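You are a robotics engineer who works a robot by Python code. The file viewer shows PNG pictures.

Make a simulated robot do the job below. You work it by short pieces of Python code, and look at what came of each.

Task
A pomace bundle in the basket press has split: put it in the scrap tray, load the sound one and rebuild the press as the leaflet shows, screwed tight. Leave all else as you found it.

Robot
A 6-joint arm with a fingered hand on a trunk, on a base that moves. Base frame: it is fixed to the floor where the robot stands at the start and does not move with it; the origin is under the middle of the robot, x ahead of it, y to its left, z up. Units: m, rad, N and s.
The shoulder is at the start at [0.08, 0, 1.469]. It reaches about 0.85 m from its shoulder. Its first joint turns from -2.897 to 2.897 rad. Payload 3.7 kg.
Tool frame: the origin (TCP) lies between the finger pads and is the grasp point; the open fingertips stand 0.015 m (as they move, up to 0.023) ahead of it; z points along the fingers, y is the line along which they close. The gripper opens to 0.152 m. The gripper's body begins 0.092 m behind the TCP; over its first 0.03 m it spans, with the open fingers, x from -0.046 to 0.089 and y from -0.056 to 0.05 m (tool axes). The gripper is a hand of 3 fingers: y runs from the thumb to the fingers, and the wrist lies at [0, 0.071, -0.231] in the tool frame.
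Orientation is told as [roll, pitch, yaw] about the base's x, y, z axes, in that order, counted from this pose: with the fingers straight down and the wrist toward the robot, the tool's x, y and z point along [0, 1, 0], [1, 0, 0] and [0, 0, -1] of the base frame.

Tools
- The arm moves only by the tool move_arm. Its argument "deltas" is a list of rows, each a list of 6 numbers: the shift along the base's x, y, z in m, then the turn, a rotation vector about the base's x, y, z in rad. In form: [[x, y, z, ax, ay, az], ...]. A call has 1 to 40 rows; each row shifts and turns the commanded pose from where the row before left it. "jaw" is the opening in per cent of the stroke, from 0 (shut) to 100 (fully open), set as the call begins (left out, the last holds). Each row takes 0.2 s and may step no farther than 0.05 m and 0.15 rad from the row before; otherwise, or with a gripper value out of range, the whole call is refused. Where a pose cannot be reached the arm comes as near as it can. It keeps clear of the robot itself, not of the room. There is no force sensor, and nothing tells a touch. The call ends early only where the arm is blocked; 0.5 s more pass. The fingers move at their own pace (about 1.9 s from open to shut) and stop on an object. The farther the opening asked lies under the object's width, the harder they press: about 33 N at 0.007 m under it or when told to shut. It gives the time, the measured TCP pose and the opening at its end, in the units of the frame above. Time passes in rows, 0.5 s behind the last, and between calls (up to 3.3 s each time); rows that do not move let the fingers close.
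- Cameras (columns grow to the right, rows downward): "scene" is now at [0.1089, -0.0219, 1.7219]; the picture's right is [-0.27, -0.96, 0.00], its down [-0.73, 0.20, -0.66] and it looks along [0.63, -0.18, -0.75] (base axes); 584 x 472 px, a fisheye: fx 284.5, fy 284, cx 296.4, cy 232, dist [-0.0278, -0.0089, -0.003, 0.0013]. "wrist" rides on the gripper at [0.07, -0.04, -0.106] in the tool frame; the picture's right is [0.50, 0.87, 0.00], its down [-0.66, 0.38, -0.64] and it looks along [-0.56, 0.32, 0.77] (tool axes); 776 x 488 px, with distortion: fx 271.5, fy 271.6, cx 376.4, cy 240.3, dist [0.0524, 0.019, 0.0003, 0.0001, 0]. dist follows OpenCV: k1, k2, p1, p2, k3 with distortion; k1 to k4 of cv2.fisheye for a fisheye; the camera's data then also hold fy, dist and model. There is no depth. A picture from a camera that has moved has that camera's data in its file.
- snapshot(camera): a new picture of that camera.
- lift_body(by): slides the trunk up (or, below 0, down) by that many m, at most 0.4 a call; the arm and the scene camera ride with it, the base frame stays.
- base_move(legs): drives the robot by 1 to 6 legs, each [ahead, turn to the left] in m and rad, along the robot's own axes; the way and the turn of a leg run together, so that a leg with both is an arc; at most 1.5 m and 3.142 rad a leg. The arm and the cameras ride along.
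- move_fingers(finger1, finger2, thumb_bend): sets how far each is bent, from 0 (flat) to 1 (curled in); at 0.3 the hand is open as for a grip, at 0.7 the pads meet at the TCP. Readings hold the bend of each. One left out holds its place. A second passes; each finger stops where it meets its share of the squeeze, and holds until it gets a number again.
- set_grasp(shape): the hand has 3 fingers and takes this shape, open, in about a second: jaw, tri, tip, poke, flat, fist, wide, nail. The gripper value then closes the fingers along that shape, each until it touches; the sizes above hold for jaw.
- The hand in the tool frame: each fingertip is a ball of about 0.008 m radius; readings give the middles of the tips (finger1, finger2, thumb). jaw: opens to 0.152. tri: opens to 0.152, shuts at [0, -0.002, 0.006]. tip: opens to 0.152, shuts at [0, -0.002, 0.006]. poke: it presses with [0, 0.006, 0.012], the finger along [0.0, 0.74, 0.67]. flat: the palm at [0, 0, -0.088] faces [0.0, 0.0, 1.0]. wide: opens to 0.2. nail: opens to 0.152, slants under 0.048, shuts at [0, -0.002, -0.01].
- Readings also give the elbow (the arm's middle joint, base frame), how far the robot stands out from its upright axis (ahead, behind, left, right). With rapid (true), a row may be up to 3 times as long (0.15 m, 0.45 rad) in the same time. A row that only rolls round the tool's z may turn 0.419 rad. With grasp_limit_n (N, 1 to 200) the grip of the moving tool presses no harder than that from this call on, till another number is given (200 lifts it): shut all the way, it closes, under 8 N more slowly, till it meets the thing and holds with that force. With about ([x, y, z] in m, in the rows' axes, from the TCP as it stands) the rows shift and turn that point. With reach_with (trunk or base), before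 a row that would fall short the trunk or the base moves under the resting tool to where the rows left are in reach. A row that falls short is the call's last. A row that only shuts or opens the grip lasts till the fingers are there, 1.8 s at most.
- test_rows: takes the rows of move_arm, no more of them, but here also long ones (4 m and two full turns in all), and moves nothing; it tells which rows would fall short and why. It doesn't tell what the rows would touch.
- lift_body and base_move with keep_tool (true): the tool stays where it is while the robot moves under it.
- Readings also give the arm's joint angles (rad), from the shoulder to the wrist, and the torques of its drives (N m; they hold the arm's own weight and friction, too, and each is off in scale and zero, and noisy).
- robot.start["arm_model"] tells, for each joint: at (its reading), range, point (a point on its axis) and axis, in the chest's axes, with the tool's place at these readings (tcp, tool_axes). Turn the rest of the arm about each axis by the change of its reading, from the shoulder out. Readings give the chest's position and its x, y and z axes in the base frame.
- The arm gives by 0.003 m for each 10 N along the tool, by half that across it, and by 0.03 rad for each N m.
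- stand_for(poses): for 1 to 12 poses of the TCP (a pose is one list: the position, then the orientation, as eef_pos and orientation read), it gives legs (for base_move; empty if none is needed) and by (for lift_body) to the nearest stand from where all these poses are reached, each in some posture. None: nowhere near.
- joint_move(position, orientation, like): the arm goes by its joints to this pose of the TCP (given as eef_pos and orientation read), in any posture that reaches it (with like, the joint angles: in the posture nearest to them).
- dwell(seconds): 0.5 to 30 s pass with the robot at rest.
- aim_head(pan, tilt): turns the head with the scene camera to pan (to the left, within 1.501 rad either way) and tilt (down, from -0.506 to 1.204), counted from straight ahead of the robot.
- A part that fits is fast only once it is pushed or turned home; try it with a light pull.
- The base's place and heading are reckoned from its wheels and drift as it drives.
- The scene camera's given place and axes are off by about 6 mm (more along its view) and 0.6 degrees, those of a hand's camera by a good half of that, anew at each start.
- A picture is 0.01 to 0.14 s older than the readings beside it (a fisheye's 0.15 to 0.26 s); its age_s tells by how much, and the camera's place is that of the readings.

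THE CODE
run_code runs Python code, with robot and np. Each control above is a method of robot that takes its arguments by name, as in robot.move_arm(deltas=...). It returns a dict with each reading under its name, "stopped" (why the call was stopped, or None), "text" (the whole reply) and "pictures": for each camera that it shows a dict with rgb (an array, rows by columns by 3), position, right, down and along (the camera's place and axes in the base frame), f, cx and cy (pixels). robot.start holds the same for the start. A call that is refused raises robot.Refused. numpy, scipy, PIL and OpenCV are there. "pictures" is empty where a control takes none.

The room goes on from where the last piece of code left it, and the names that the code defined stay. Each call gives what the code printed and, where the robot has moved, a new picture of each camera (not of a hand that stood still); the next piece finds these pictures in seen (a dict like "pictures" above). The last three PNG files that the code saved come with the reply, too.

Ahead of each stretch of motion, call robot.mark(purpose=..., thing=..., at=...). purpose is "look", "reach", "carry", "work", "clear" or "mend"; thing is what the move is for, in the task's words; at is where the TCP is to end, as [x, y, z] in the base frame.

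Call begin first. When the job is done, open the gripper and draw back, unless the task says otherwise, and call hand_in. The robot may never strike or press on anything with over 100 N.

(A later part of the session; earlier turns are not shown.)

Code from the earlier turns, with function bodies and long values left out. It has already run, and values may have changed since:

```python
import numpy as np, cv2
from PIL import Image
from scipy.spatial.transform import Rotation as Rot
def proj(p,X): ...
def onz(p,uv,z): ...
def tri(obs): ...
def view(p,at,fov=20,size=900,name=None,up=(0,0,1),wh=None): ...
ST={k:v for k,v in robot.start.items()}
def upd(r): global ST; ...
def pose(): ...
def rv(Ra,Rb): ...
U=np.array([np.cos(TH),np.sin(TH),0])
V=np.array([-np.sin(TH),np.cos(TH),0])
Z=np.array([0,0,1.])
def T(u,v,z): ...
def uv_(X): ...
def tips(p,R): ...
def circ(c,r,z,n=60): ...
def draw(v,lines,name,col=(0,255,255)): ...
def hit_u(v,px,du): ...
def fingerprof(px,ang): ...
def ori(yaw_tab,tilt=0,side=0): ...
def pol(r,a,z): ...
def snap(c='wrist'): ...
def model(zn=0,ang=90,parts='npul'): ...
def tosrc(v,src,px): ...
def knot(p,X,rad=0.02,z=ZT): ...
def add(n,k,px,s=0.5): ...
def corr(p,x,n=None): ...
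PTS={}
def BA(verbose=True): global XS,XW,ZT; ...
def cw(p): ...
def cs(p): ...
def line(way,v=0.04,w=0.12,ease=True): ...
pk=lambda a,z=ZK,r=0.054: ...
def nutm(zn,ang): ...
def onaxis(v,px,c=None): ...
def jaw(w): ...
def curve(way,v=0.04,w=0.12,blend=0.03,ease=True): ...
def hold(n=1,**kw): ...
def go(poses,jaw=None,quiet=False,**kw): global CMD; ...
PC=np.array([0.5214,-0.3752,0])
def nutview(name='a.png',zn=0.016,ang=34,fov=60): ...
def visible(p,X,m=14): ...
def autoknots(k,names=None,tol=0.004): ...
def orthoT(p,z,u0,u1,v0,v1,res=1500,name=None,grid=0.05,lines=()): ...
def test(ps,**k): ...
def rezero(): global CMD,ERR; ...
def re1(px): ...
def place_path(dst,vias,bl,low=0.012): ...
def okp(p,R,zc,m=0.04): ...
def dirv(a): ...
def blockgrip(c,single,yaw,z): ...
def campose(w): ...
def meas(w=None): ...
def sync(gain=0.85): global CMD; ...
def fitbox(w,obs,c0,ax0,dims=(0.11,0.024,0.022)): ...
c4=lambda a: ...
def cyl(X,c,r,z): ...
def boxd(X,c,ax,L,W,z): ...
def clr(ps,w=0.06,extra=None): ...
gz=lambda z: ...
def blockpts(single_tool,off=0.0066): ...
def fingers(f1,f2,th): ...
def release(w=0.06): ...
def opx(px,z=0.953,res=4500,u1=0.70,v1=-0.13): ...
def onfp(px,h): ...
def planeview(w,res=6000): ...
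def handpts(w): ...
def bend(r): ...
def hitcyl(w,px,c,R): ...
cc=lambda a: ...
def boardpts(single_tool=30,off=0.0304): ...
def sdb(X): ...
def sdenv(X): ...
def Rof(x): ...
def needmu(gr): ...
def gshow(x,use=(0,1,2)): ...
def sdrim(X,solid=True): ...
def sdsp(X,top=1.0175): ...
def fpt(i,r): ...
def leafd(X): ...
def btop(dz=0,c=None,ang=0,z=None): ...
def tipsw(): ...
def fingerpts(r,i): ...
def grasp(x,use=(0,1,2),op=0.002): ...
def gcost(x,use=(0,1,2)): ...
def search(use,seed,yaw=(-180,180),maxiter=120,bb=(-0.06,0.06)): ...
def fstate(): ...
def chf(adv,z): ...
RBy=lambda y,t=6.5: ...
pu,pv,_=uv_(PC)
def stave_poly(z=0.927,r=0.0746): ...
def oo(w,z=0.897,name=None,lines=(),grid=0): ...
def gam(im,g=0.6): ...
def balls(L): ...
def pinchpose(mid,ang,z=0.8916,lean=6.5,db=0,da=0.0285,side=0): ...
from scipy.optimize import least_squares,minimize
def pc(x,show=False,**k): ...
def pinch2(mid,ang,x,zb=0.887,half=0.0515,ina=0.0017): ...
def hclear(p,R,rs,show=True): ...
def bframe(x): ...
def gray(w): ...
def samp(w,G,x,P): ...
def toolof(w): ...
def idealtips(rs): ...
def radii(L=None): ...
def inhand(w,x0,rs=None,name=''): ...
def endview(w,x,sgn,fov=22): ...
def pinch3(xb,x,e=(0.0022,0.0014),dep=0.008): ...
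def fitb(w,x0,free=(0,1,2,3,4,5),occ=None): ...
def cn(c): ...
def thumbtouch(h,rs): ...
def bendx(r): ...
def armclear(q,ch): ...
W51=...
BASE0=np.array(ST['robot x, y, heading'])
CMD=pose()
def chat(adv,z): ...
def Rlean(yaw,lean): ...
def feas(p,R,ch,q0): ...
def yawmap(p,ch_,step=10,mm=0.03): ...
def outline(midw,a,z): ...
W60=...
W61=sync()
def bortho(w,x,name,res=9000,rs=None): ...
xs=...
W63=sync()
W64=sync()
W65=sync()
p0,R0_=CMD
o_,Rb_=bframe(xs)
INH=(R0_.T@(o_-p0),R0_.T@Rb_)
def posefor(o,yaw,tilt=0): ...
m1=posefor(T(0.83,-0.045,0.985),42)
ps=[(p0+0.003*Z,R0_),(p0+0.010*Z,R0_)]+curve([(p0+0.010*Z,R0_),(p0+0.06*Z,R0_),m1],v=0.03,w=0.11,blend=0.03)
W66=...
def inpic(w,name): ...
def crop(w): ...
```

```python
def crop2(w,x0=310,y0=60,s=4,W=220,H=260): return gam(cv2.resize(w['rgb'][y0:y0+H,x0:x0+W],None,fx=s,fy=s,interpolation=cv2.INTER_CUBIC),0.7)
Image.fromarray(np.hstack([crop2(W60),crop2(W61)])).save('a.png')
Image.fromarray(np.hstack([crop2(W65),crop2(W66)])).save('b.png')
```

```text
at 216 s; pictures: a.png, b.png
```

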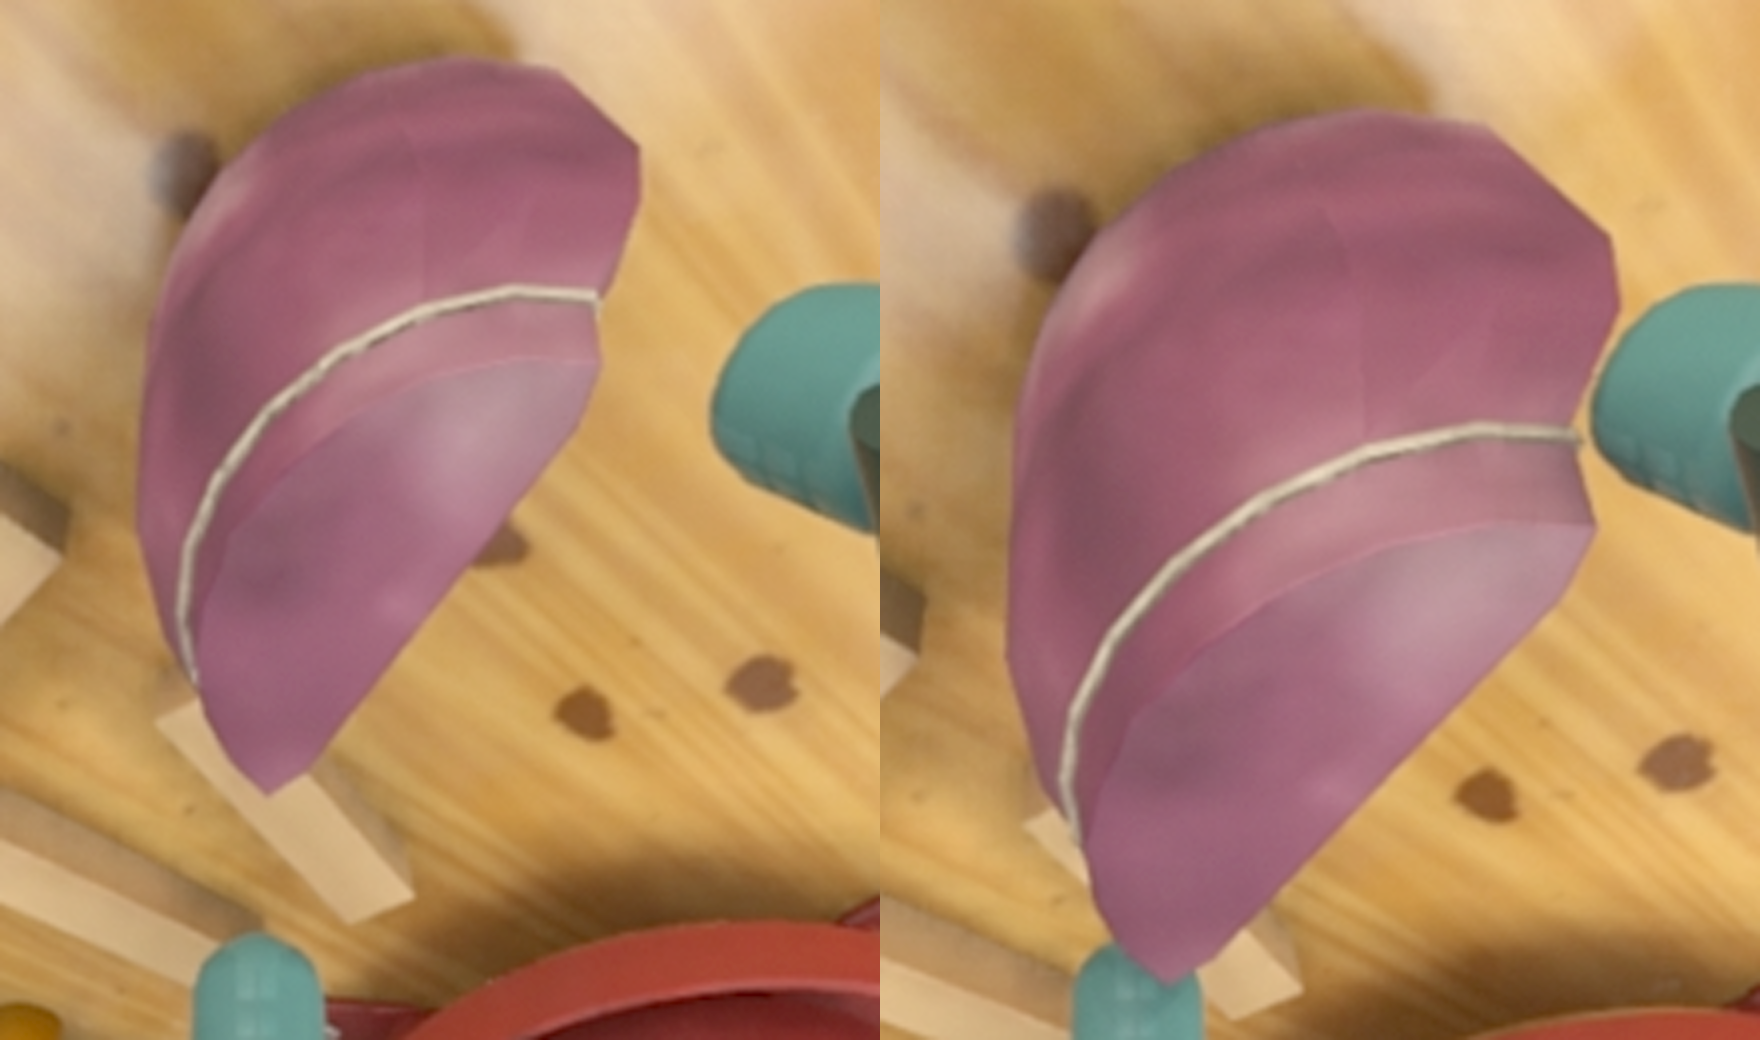

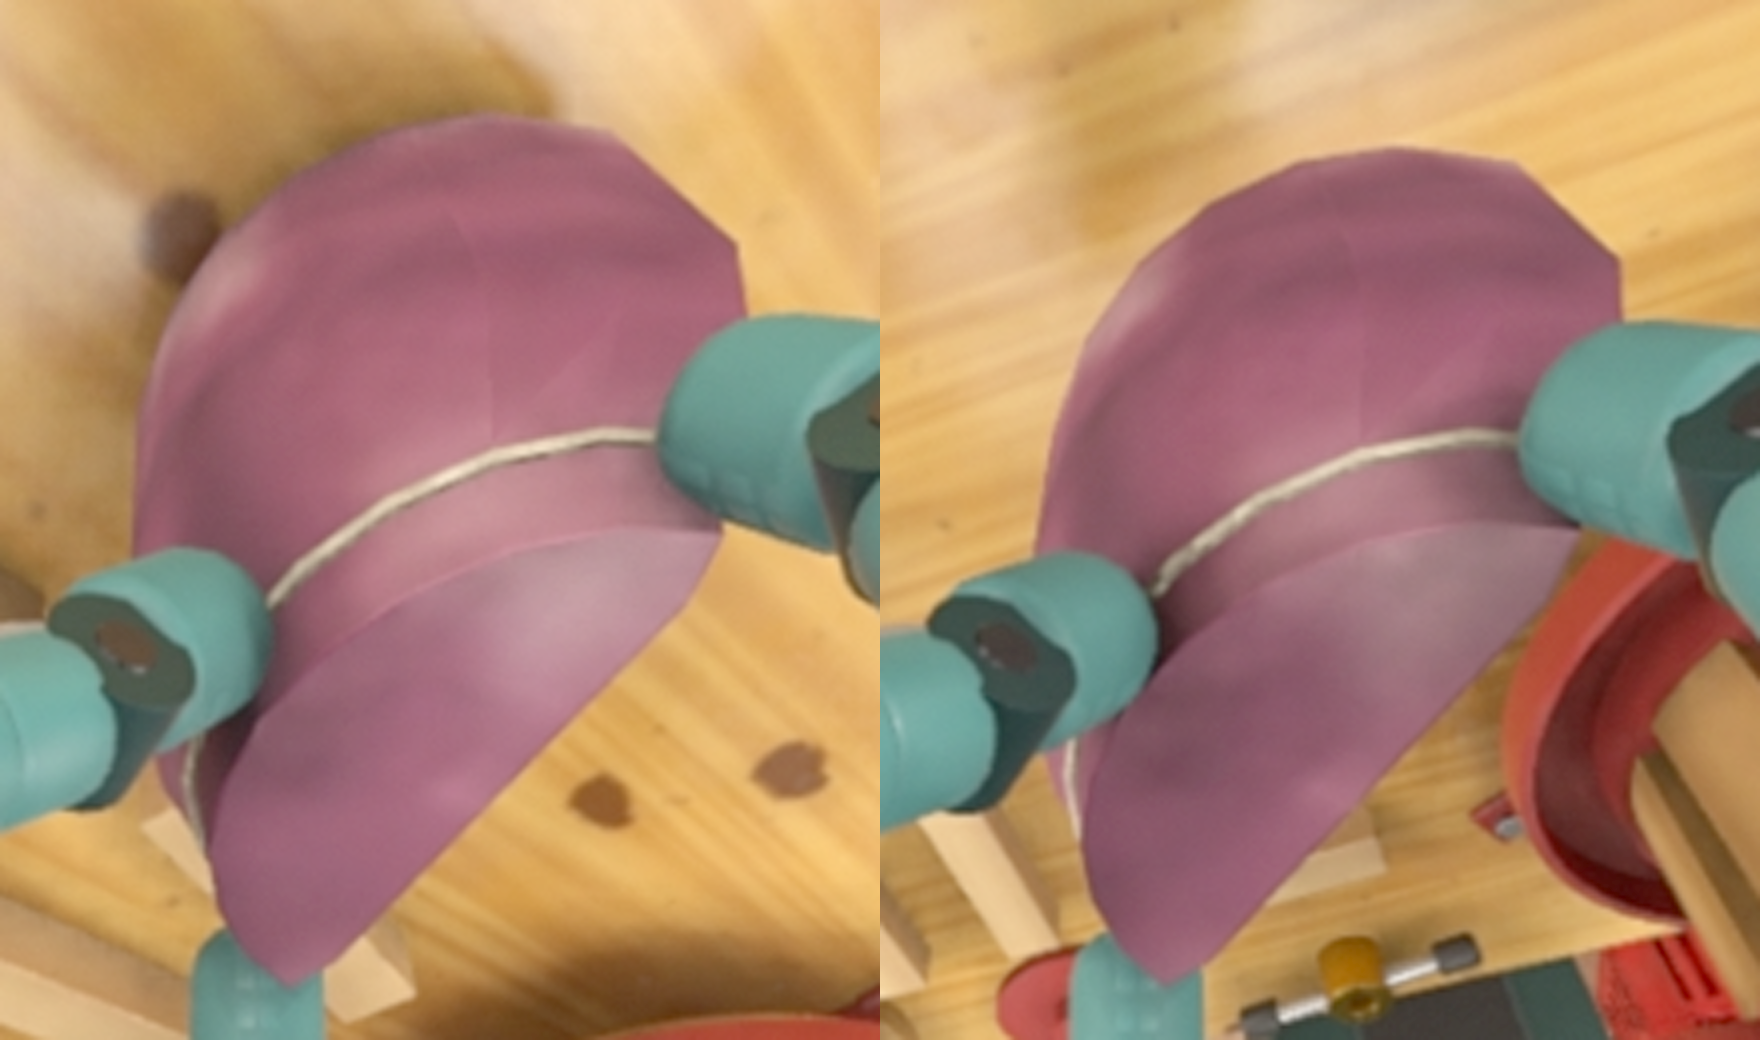

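```python
cp=lambda x,y:np.array([310+(x+0.5)/4-0.5,60+(y+0.5)/4-0.5])
o_,Rb_=bframe(xs)
P60=dict(A=(558,68),B=(640,148),B2=(640,203),S=(600,300),R=(601,366),L=(268,797),C=(458,56))
P61=dict(A=(610,126),B=(730,238),B2=(739,303),S=(700,437),R=(717,527),L=(289,987),C=(495,108))
for k in P60:
    X,res=tri([(W60,cp(*P60[k])),(W61,cp(*P61[k]))]);print(k,((X-o_)@Rb_*1e3).round(1),res)
P65=dict(A=(611,131),B=(737,244),R=(722,536),L=(291,989),C=(490,113))
MZ=dict(A=-0.078,B=-0.045,R=0,L=0,C=-0.078)
```

```text
A [  -8.   -63.2 -100.2] [array([ 0.3, -0.4]), array([-0.3,  0.4])]
B [-10.1 -62.6 -51.5] [array([ 0.4, -0.5]), array([-0.5,  0.5])]
B2 [-10.7 -57.8 -40.7] [array([ 0.8, -0.9]), array([-1. ,  1.1])]
S [ -4.5 -46.8 -19.3] [array([ 0.4, -0.4]), array([-0.5,  0.4])]
R [ -3.2 -42.8  -4.1] [array([ 0.8, -0.7]), array([-1. ,  0.8])]
L [-2.2 47.6 -2.5] [array([ 0.3, -0.1]), array([-0.3,  0.1])]
C [   7.9  -55.6 -107.5] [array([ 0.5, -0.7]), array([-0.5,  0.8])]
at 216 s; pictures: none, as the robot has not moved
```

```python
MZ=dict(A=-0.094,B=-0.047,R=0,L=0,C=-0.100)
MB={k:(onz(W65,cp(*P65[k]),0.861+MZ[k])-o_)@Rb_ for k in P65};print({k:(v*1e3).round(1).tolist() for k,v in MB.items()})
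def pnpb(w,P,rs=None,inh=None):
    p,R=toolof(w);inh=inh or INH
    def pose_(y): return p+R@(inh[0]+y[:3]),R@inh[1]@Rot.from_rotvec(y[3:]).as_matrix()
    def res(y):
        o,Rb=pose_(y);return np.r_[np.concatenate([proj(w,o+Rb@MB[k])-cp(*P[k]) for k in P]),y[:3]*60,y[3:]*2]
    s=least_squares(res,np.zeros(6),x_scale=[1e-3]*3+[0.02]*3);o,Rb=pose_(s.x)
    tb=(p+idealtips(radii() if rs is None else rs)@R.T-o)@Rb
    print('shift',(s.x[:3]*1e3).round(1),'turn(e,n,z)',np.degrees(s.x[3:]).round(1),'res',np.abs(s.fun[:-6]).max().round(2),'balls',(tb*1e3).round(1).tolist())
    return R.T@(o-p),R.T@Rb
pnpb(W65,P65,np.array([0.06,0.0596,0.0071]))
INH66=pnpb(W66,dict(A=(635,163),B=(740,262),R=(700,532),L=(284,987),C=(520,147)))
```

```text
{'A': [-4.3, -63.4, -94.0], 'B': [-7.1, -63.1, -47.0], 'R': [0.1, -43.7, 0.0], 'L': [-0.7, 45.3, 0.0], 'C': [12.3, -55.6, -100.0]}
shift [-0.   0.1  0.1] turn(e,n,z) [ 0.  0. -0.] res 0.0 balls [[1.3, -51.9, -11.1], [1.1, 51.6, -11.6], [38.1, 0.2, -14.3]]
shift [-1.2 -0.8  1.3] turn(e,n,z) [0.3 5.4 0.6] res 0.59 balls [[1.8, -51.5, -9.4], [1.1, 51.5, -10.4], [37.1, -1.5, -9.4]]
at 216 s; pictures: none, as the robot has not moved
```

```python
r=upd(robot.base_move(legs=[[-0.24,0]]));print(ST['time_s'],ST['robot x, y, heading'],BASE0,ST['chest position'],ST['chest axes'])
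CMD=pose();W67=sync();S67=cs(snap('scene'));fstate();print(uv_(CMD[0]))
def bigpic(w,s=2,g=0.8):
    b=dict(w);b.update(rgb=gam(cv2.resize(w['rgb'],None,fx=s,fy=s,interpolation=cv2.INTER_CUBIC),g),f=w['f']*s,fy=w['fy']*s,cx=w['cx']*s+(s-1)/2,cy=w['cy']*s+(s-1)/2);return b
kn=[np.atleast_2d(PTS[k]) for k in 'A B B2 E F G C D J K'.split()]
draw(bigpic(W67),kn+[np.array([PC+0.8*Z,PC+1.0173*Z]),circ(PC,0.087,0.925)],'a.png')
Image.fromarray(np.hstack([crop2(W66),crop2(W67)])).save('b.png')
orthoT(S67,0.74,0.40,1.05,-0.55,0.4,res=1400,name='c.png',grid=0,lines=[circ(k[0],0.012,0.74) for k in kn])
```

```text
217.9 [0.0893, -0.0316, -0.611] [ 0.0846 -0.0297 -0.601 ] [0.0943, -0.031, 1.4044] [[0.8213, -0.5705, -0.0035], [0.5705, 0.8213, -0.0004], [0.0031, -0.0017, 1.0]]
t 217.9 r [0.0581 0.0609 0.0059] z [0.0075 0.0065 0.0036] [0.44, 0.42, 0.69] tq [0.0, 15.81, 0.5, 4.42, 0.57, 0.48, 0.05]
[[0.0509, 0.2296, 0.9695], [-0.0179, 0.3054, 0.9702]]
[0.6392 0.0543 0.9744]
at 218 s; pictures: scene, wrist, a.png, b.png, c.png
```

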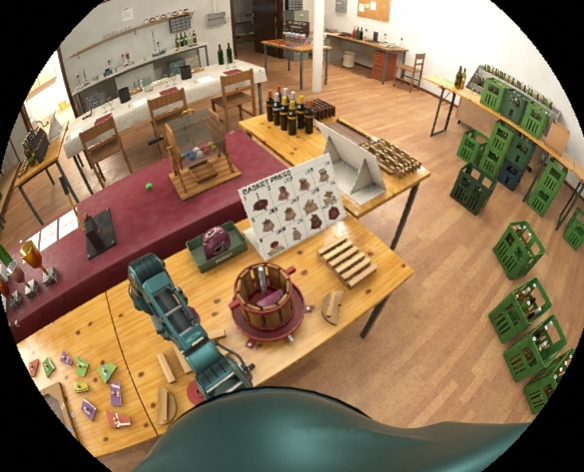

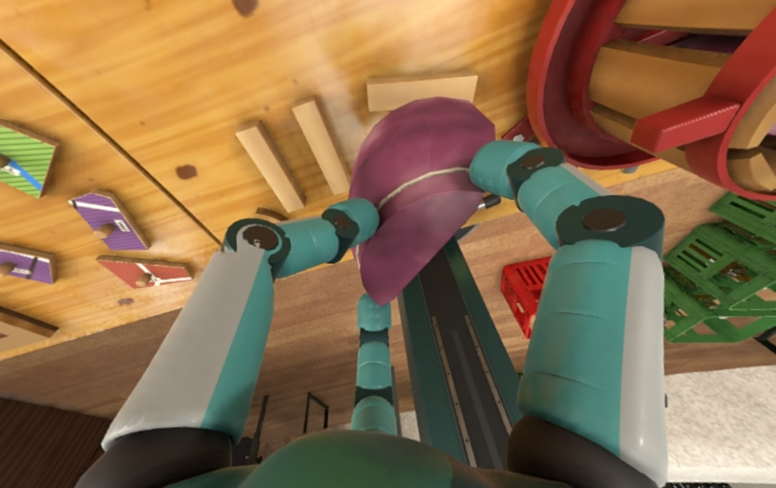

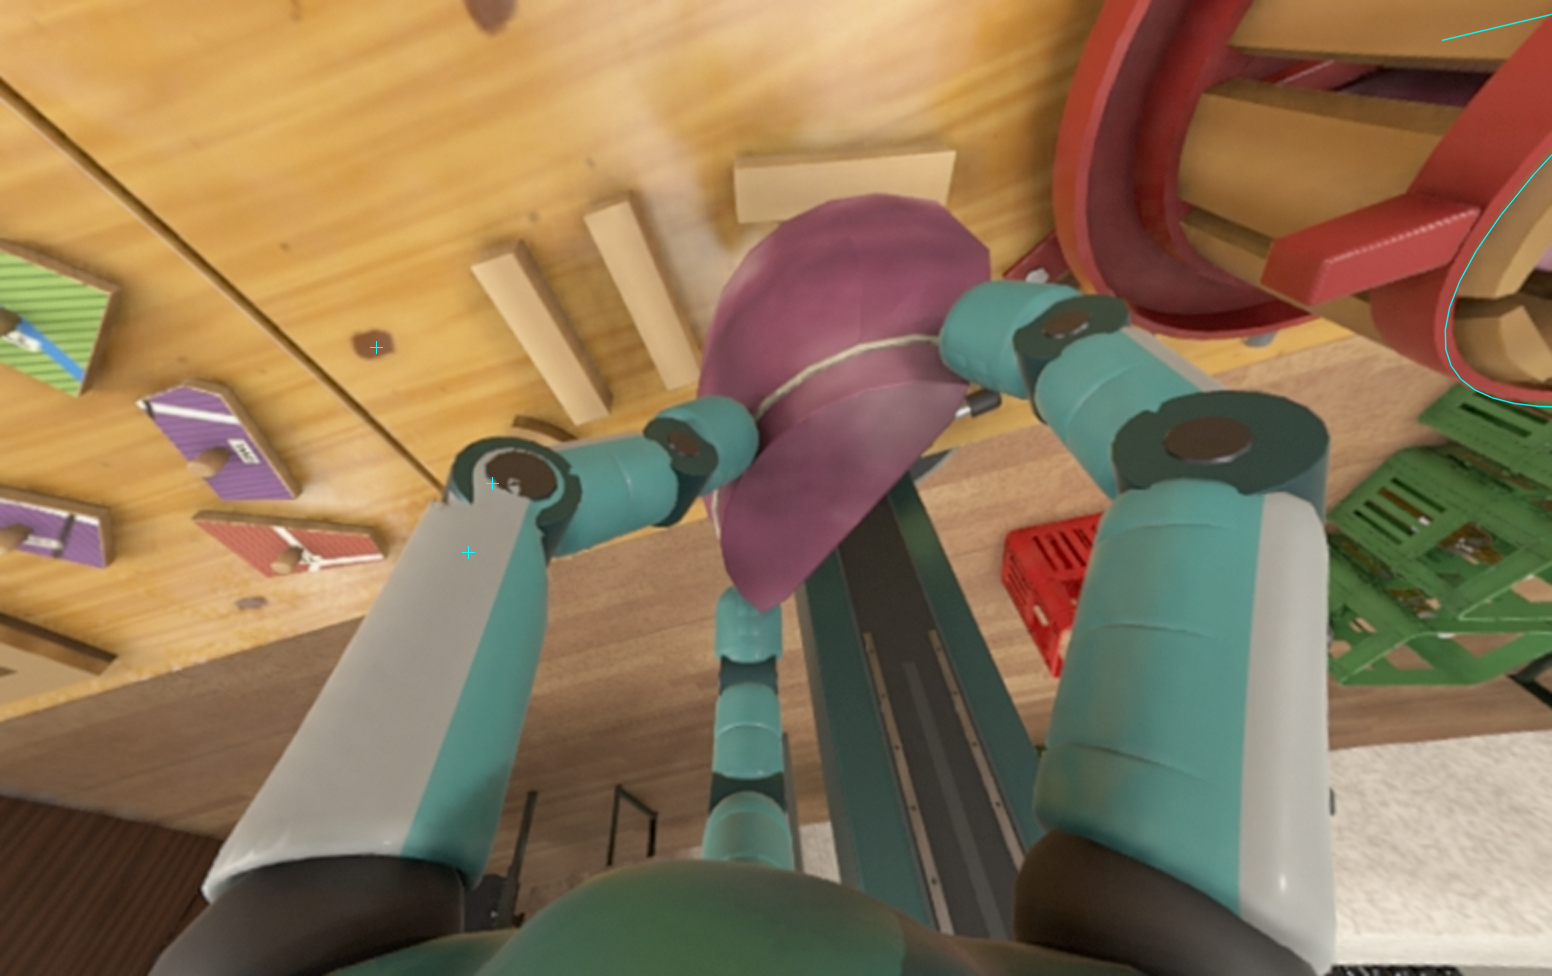

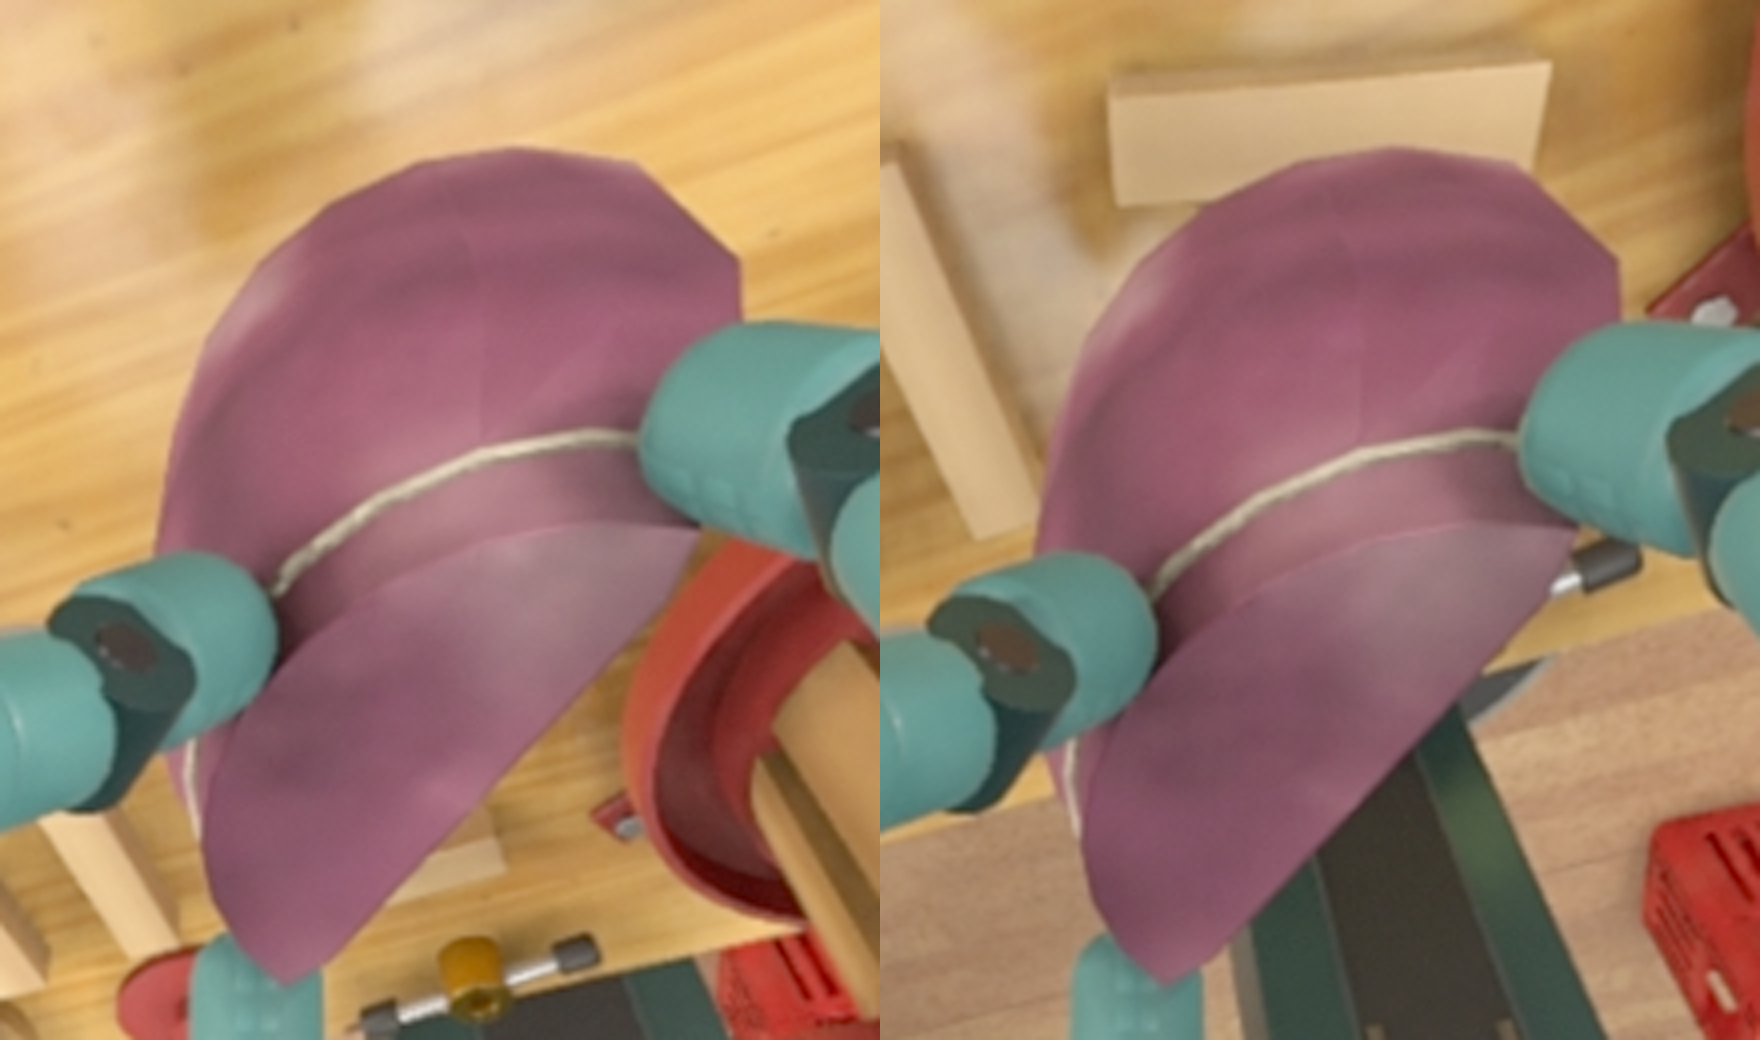

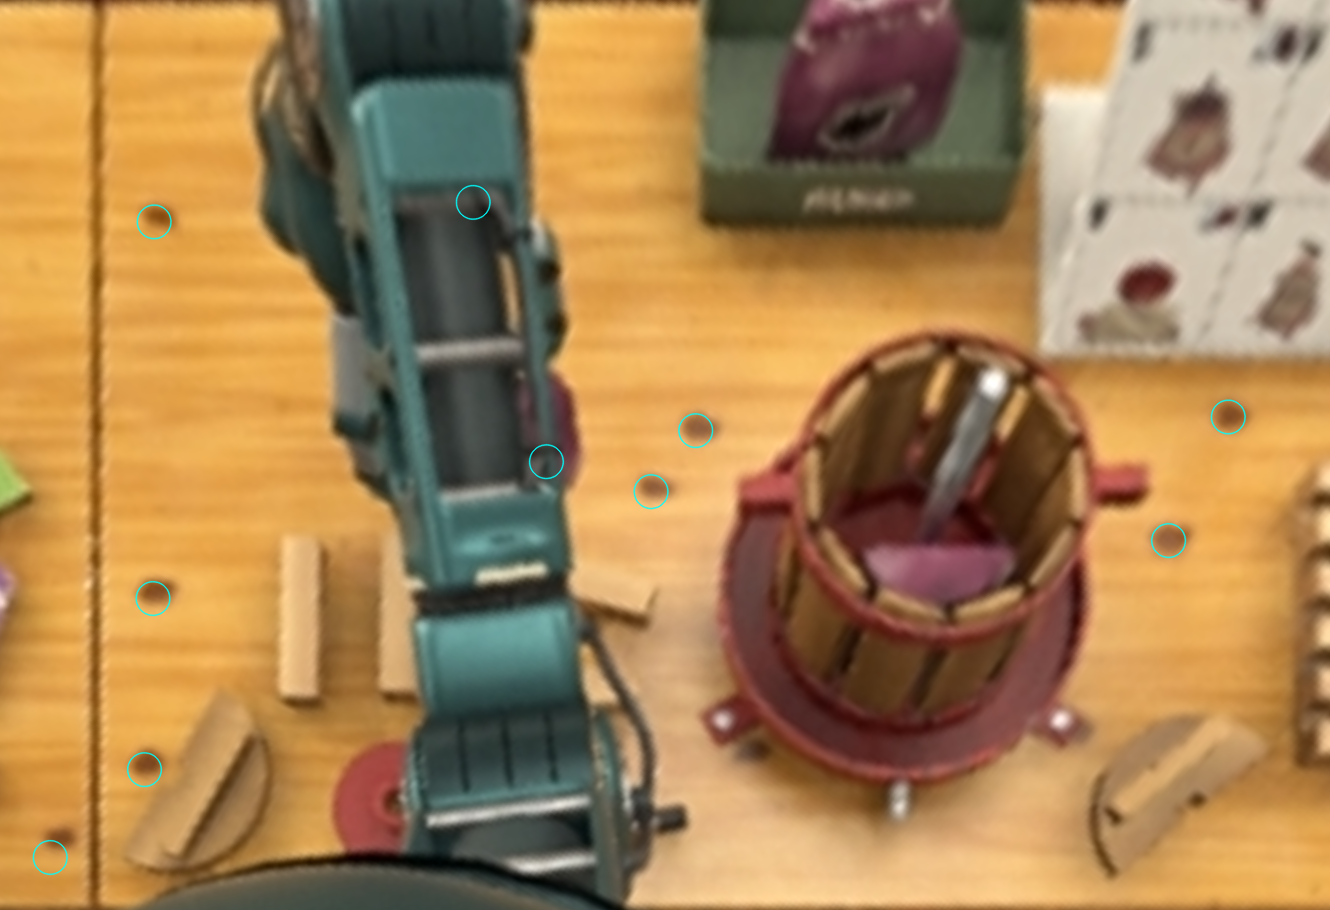

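```python
INH=INH66
BP=np.array([(e,n,z) for z,s,eo in ((0,1,0),(-0.047,1.4,-0.005),(-0.095,1.4,-0.005),(-0.117,1.25,-0.004)) for e,n in [(-0.0038*s+eo,-0.037*s),(-0.0038*s+eo,0),(-0.0038*s+eo,0.037*s),(eo,0.045*s),(eo,-0.045*s),(0.031*s+eo,0),(0.022*s+eo,0.028*s),(0.022*s+eo,-0.028*s)]])
hovB=posefor(PC+T(0.034,0.002,1.064),0);mid1=posefor(PC+T(0.06,0.12,1.064),14)
p0,R0_=CMD
ps=curve([CMD,mid1,posefor(PC+T(0.048,0.02,1.064),2),hovB],v=0.032,w=0.1,blend=[0.05,0.02])
for p,R in ps:
    X=p+(INH[0]+BP@INH[1].T)@R.T;o=hclear(p,R,radii(),False)
    print(uv_(p-PC).round(3),'basket %.3f spindle %.3f hand %.0f'%(np.minimum(cyl(X,PC,0.088,0.927),boxd(X,PC,V,0.24,0.016,0.925)).min(),cyl(X,PC,0.007,1.0173).min(),min(x[2] for x in o)))
if test(ps):
    go(ps);fstate();W68=sync()
    draw(bigpic(W68),kn+[np.array([PC+0.8*Z,PC+1.0173*Z]),circ(PC,0.007,1.015),circ(PC,0.087,0.925),stave_poly()],'a.png')
    Image.fromarray(np.hstack([crop2(W66),crop2(W68)])).save('b.png')
    Image.fromarray(gam(orthoT(W68,0.927,pu-0.1,pu+0.1,pv-0.1,pv+0.1,res=4000,grid=0,lines=[stave_poly(),circ(PC,0.087,0.927)]),0.8)).save('c.png')
```

```text
[0.045 0.274 0.982] basket 0.089 spindle 0.198 hand 201
[0.053 0.247 0.996] basket 0.068 spindle 0.173 hand 175
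[0.061 0.22  1.01 ] basket 0.051 spindle 0.150 hand 151
[0.07  0.193 1.025] basket 0.043 spindle 0.128 hand 130
[0.078 0.166 1.039] basket 0.031 spindle 0.107 hand 113
[0.084 0.138 1.051] basket 0.015 spindle 0.088 hand 96
[0.087 0.107 1.058] basket 0.018 spindle 0.068 hand 78
[0.085 0.075 1.061] basket 0.020 spindle 0.048 hand 62
[0.082 0.044 1.061] basket 0.020 spindle 0.039 hand 54
[0.074 0.014 1.061] basket 0.020 spindle 0.029 hand 56
[0.065 0.001 1.061] basket 0.020 spindle 0.017 hand 58
11 rows; every row is in reach | q end [ 0.08  0.65  0.    1.6   0.27 -1.58  2.8 ] ikerr 0.0000 margin 0.194
t 221.0 uv [ 0.6619 -0.2307  1.0618] err mm [-1.6  1.8  1.1] mrad [-9.  4.  1.] w 0.0461 q [0.079, 0.654, 0.0, 1.602, 0.26, -1.587, 2.803] chest 1.403 tq [-0.48, 17.43, 0.56, 4.5, 0.25, 0.74, 0.02]
t 221.0 r [0.0581 0.0621 0.0059] z [0.0075 0.006  0.0036] [0.44, 0.42, 0.69] tq [-0.48, 17.43, 0.56, 4.5, 0.25, 0.74, 0.02]
[[0.0348, -0.0489, 1.0533], [0.0346, 0.0547, 1.0538]]
at 221 s; pictures: scene, wrist, a.png, b.png, c.png
```

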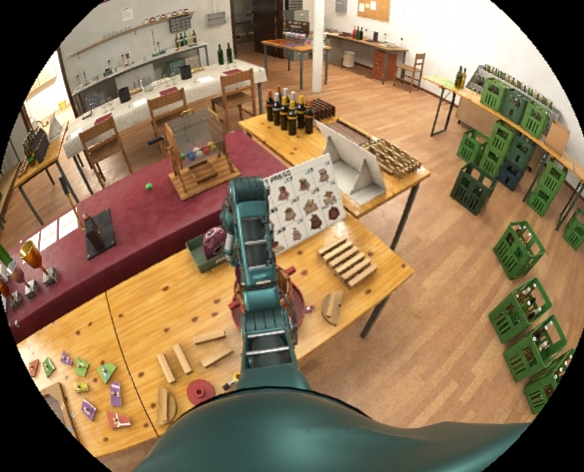

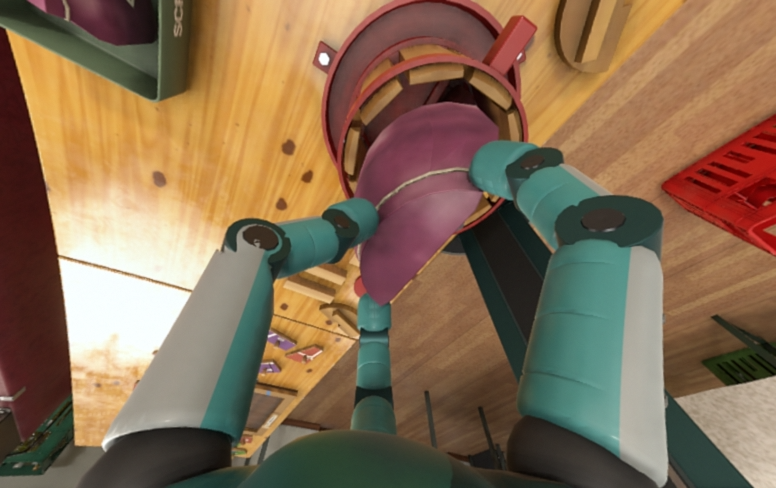

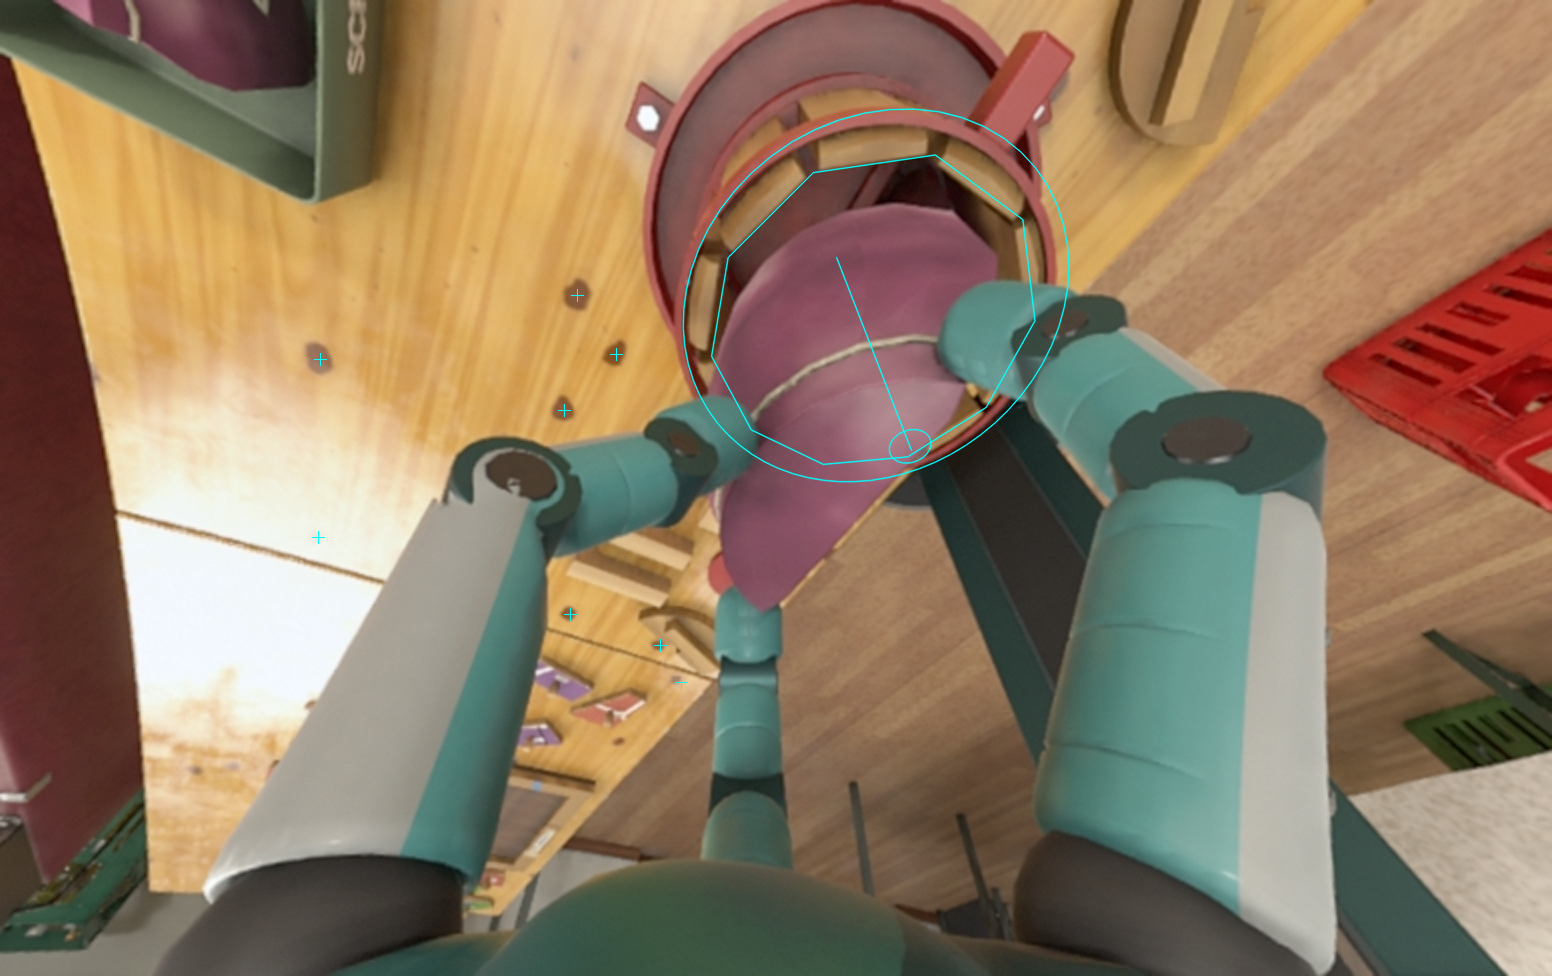

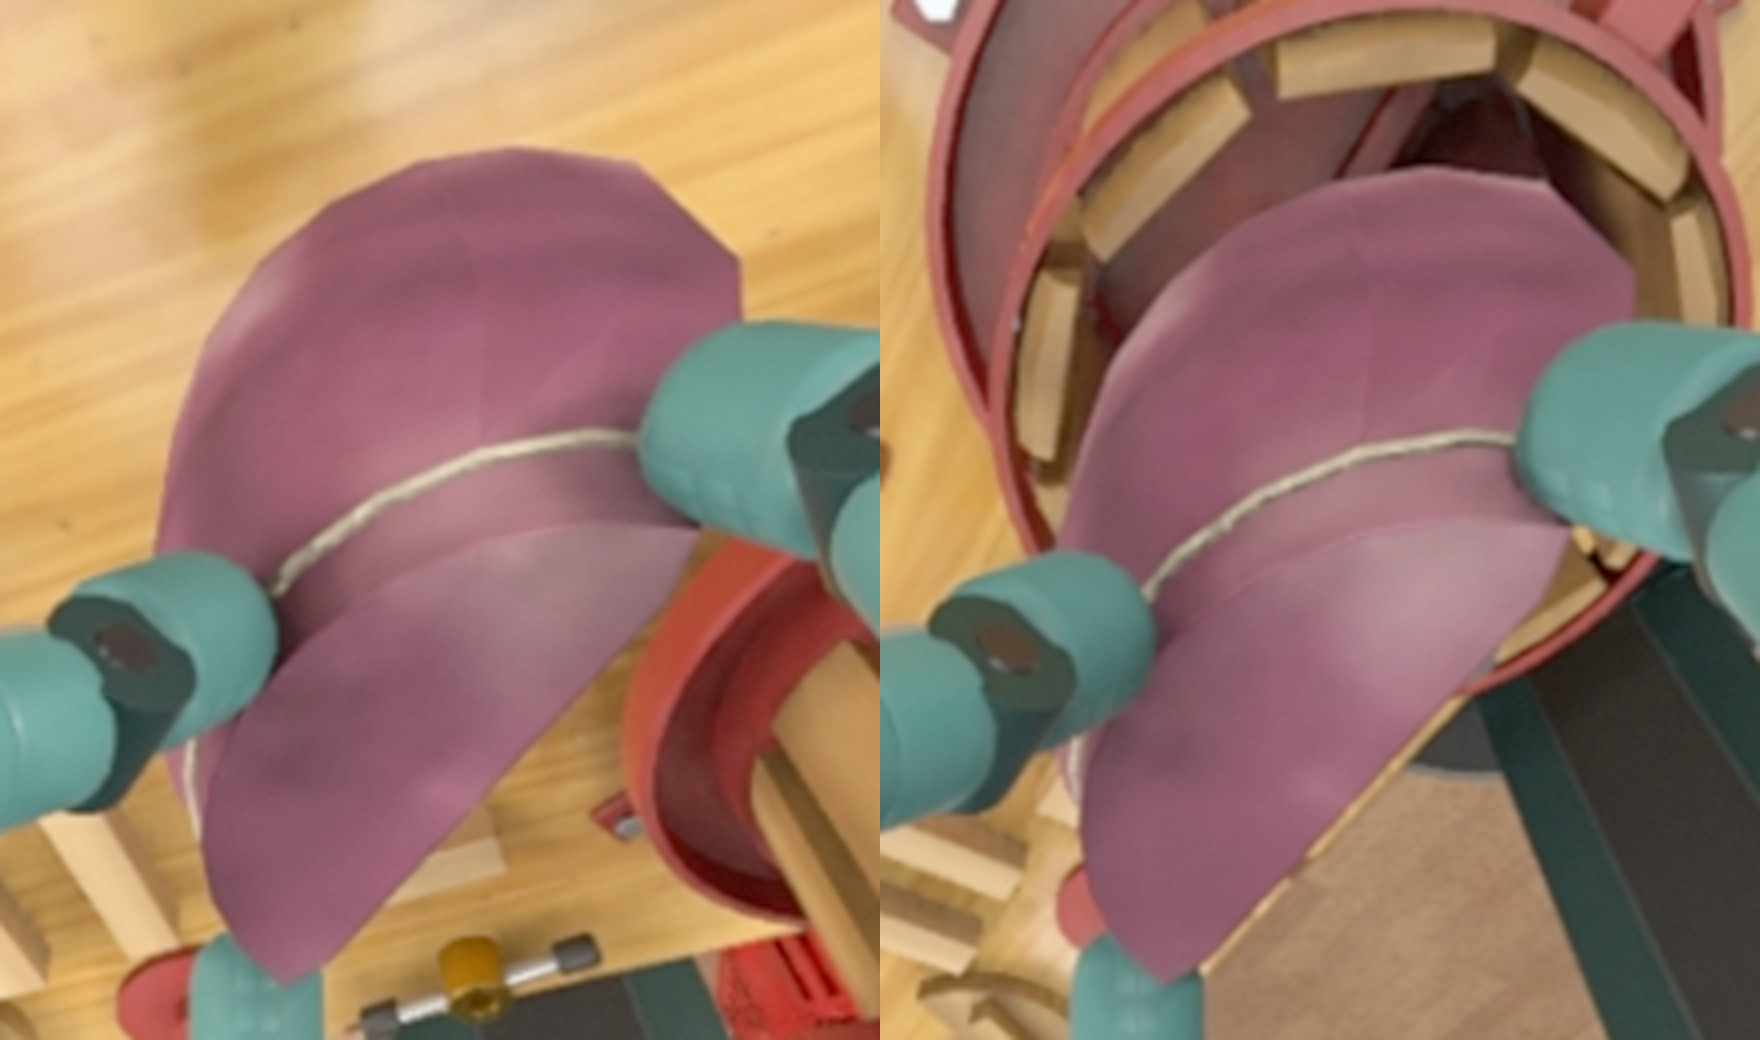

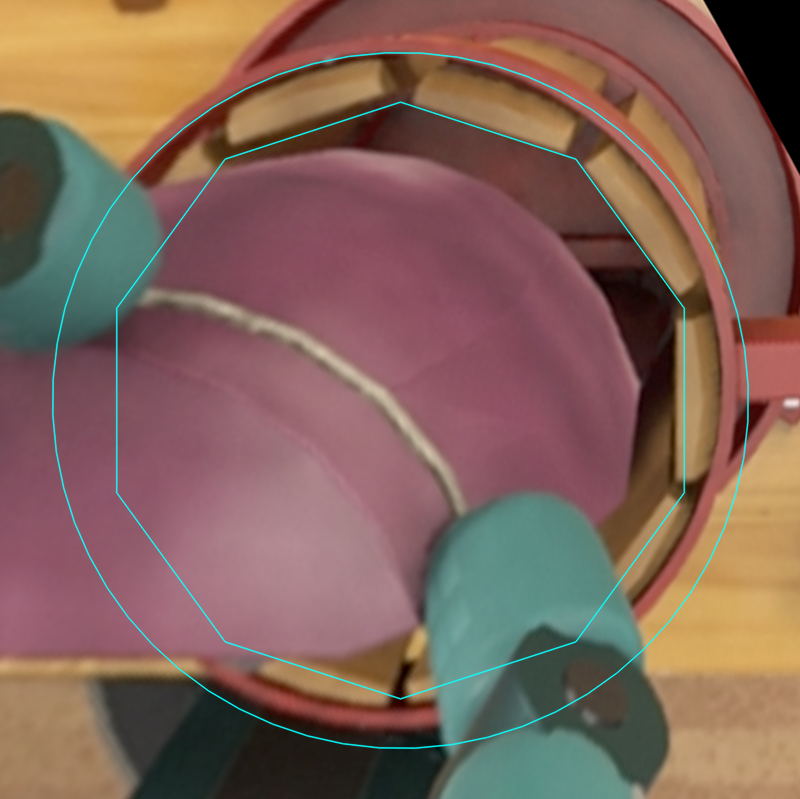

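```python
INH0=(W65 and None) or None
p_,R_=toolof(W65);INH0=(R_.T@(o_-p_),R_.T@Rb_)
INH=pnpb(W68,dict(A=(666,181),B=(755,272),R=(690,530),L=(285,986),C=(557,166)),inh=INH0)
Rb=CMD[1]@INH[1];print('bundle axes in table frame',np.degrees(rv(np.c_[U,V,Z],Rb)@np.c_[U,V,Z]).round(1),uv_(CMD[0]+CMD[1]@INH[0]-PC).round(4))
BOFF=np.array([0.001,0.0022,0])
BP=np.array([(e,n,z) for z,s,eo in ((0,1,0),(-0.014,1,0),(-0.03,1.2,-0.003),(-0.047,1.4,-0.0055),(-0.07,1.4,-0.005),(-0.095,1.4,-0.005),(-0.117,1.3,-0.004)) for e,n in [(-0.0038*s+eo,-0.037*s),(-0.0038*s+eo,0),(-0.0038*s+eo,0.037*s),(eo,0.045*s),(eo,-0.045*s),(0.0315*s+eo,0),(0.0215*s+eo,0.028*s),(0.0215*s+eo,-0.028*s),(0.012*s+eo,0.0395*s),(0.012*s+eo,-0.0395*s)]])
def bclear(p,R,inh=None):
    inh=inh or INH;X=uv_(p+(inh[0]+BP@inh[1].T)@R.T-PC);return (sdrim(X-BOFF)).min()*1e3,sdsp(X).min()*1e3
for tilt in (0,2,4,6):
    for a in (0.024,0.027,0.030):
        p,R=posefor(PC+T(a,0.0015,0.96),0,tilt);p2,R2=posefor(PC+T(a,0.0015,0.897),0,tilt);o=hclear(p2,R2,[0.060,0.060,0.06],False)
        print(tilt,a,'bundle rim/spindle at .96: %.1f %.1f'%bclear(p,R),'| at floor: %.1f %.1f'%bclear(p2,R2),'f1 %.1f f2 %.1f palm %.1f'%(o[0][0],o[1][0],o[3][2]),'lean %.1f'%np.degrees(np.arcsin(-R2[:,2]@U)))
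```

```text
shift [-1.6 -1.3  1.7] turn(e,n,z) [-0.2 10.   1.6] res 1.48 balls [[1.3, -51.8, -9.3], [1.8, 52.3, -9.5], [37.3, -2.4, -6.0]]
bundle axes in table frame [-1.   4.7  1. ] [0.0328 0.0035 1.065 ]
0 0.024 bundle rim/spindle at .96: 5.2 5.8 | at floor: 5.2 5.8 f1 1.2 f2 5.0 palm -14.4 lean -5.5
0 0.027 bundle rim/spindle at .96: 3.5 8.7 | at floor: 3.5 8.7 f1 1.2 f2 3.2 palm -11.4 lean -5.5
0 0.03 bundle rim/spindle at .96: 1.7 11.7 | at floor: 1.7 11.7 f1 -0.3 f2 1.5 palm -8.4 lean -5.5
2 0.024 bundle rim/spindle at .96: 6.5 3.0 | at floor: 6.5 3.0 f1 1.2 f2 4.6 palm -10.2 lean -3.5
2 0.027 bundle rim/spindle at .96: 4.7 6.0 | at floor: 4.7 6.0 f1 1.1 f2 2.8 palm -7.2 lean -3.5
2 0.03 bundle rim/spindle at .96: 3.0 8.9 | at floor: 3.0 8.9 f1 -0.6 f2 1.1 palm -4.2 lean -3.5
4 0.024 bundle rim/spindle at .96: 7.3 -0.4 | at floor: 7.3 -0.4 f1 1.2 f2 4.0 palm -5.9 lean -1.5
4 0.027 bundle rim/spindle at .96: 5.7 2.5 | at floor: 5.7 2.5 f1 0.6 f2 2.3 palm -2.9 lean -1.5
4 0.03 bundle rim/spindle at .96: 4.0 5.5 | at floor: 4.0 5.5 f1 -1.2 f2 0.5 palm 0.1 lean -1.5
6 0.024 bundle rim/spindle at .96: 7.3 -4.3 | at floor: 7.3 -4.3 f1 1.2 f2 3.5 palm -1.9 lean 0.5
6 0.027 bundle rim/spindle at .96: 6.7 -1.4 | at floor: 6.7 -1.4 f1 0.0 f2 1.7 palm 1.1 lean 0.5
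6 0.03 bundle rim/spindle at .96: 4.9 1.5 | at floor: 4.9 1.5 f1 -1.8 f2 -0.1 palm 4.1 lean 0.5
at 221 s; pictures: none, as the robot has not moved
```

```python
ims=[gam(orthoT(w,0.78,pu-0.08,pu+0.08,pv-0.09,pv+0.09,res=4000,grid=0.02,lines=[circ(PC,0.007,0.78)]),0.5) for w in (W68,W51,S67)]
Image.fromarray(np.hstack(ims)).save('a.png');print(uv_(W68['position']-PC),uv_(W51['position']-PC))
Image.fromarray(gam(view(W51,PC+0.79*Z,fov=40,size=800)['rgb'],0.5)).save('b.png')
```

```text
[ 0.1003 -0.0668  1.1699] [0.1902 0.0628 1.1656]
at 221 s; pictures: b.png
```

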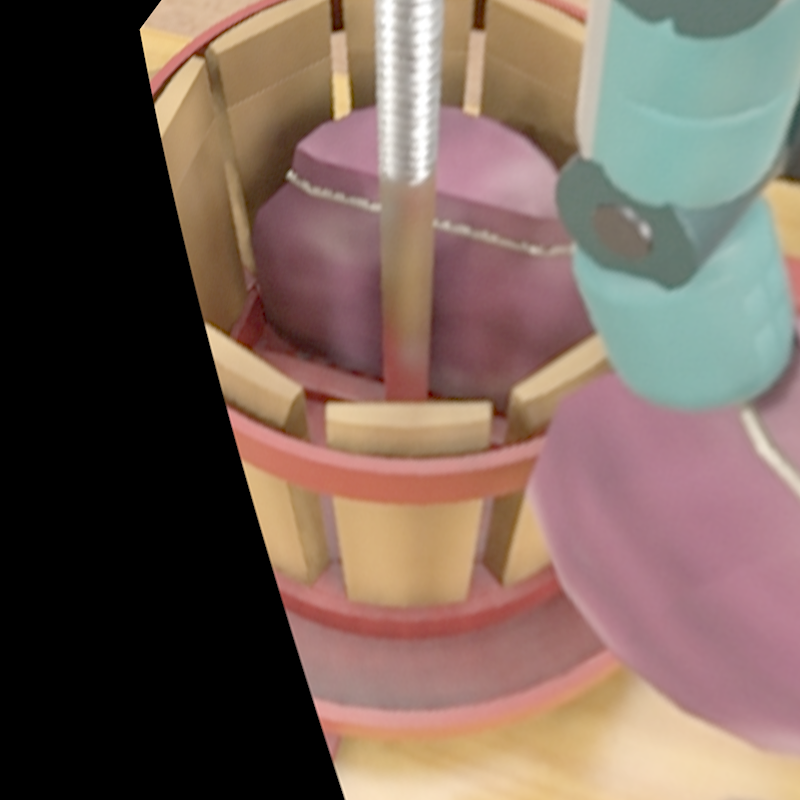

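```python
Image.fromarray(np.hstack(ims)).save('c.png')
v=view(W68,PC+T(0,-0.04,0.79),fov=16,size=800);v['rgb']=gam(v['rgb'],0.5)
draw(v,[np.array([PC+T(a,-0.065,z),PC+T(a,0.0,z)]) for a,z in ((0.004,0.78),(0.004,0.79),(-0.004,0.79))],'d.png')
```

```text
at 221 s; pictures: d.png
```

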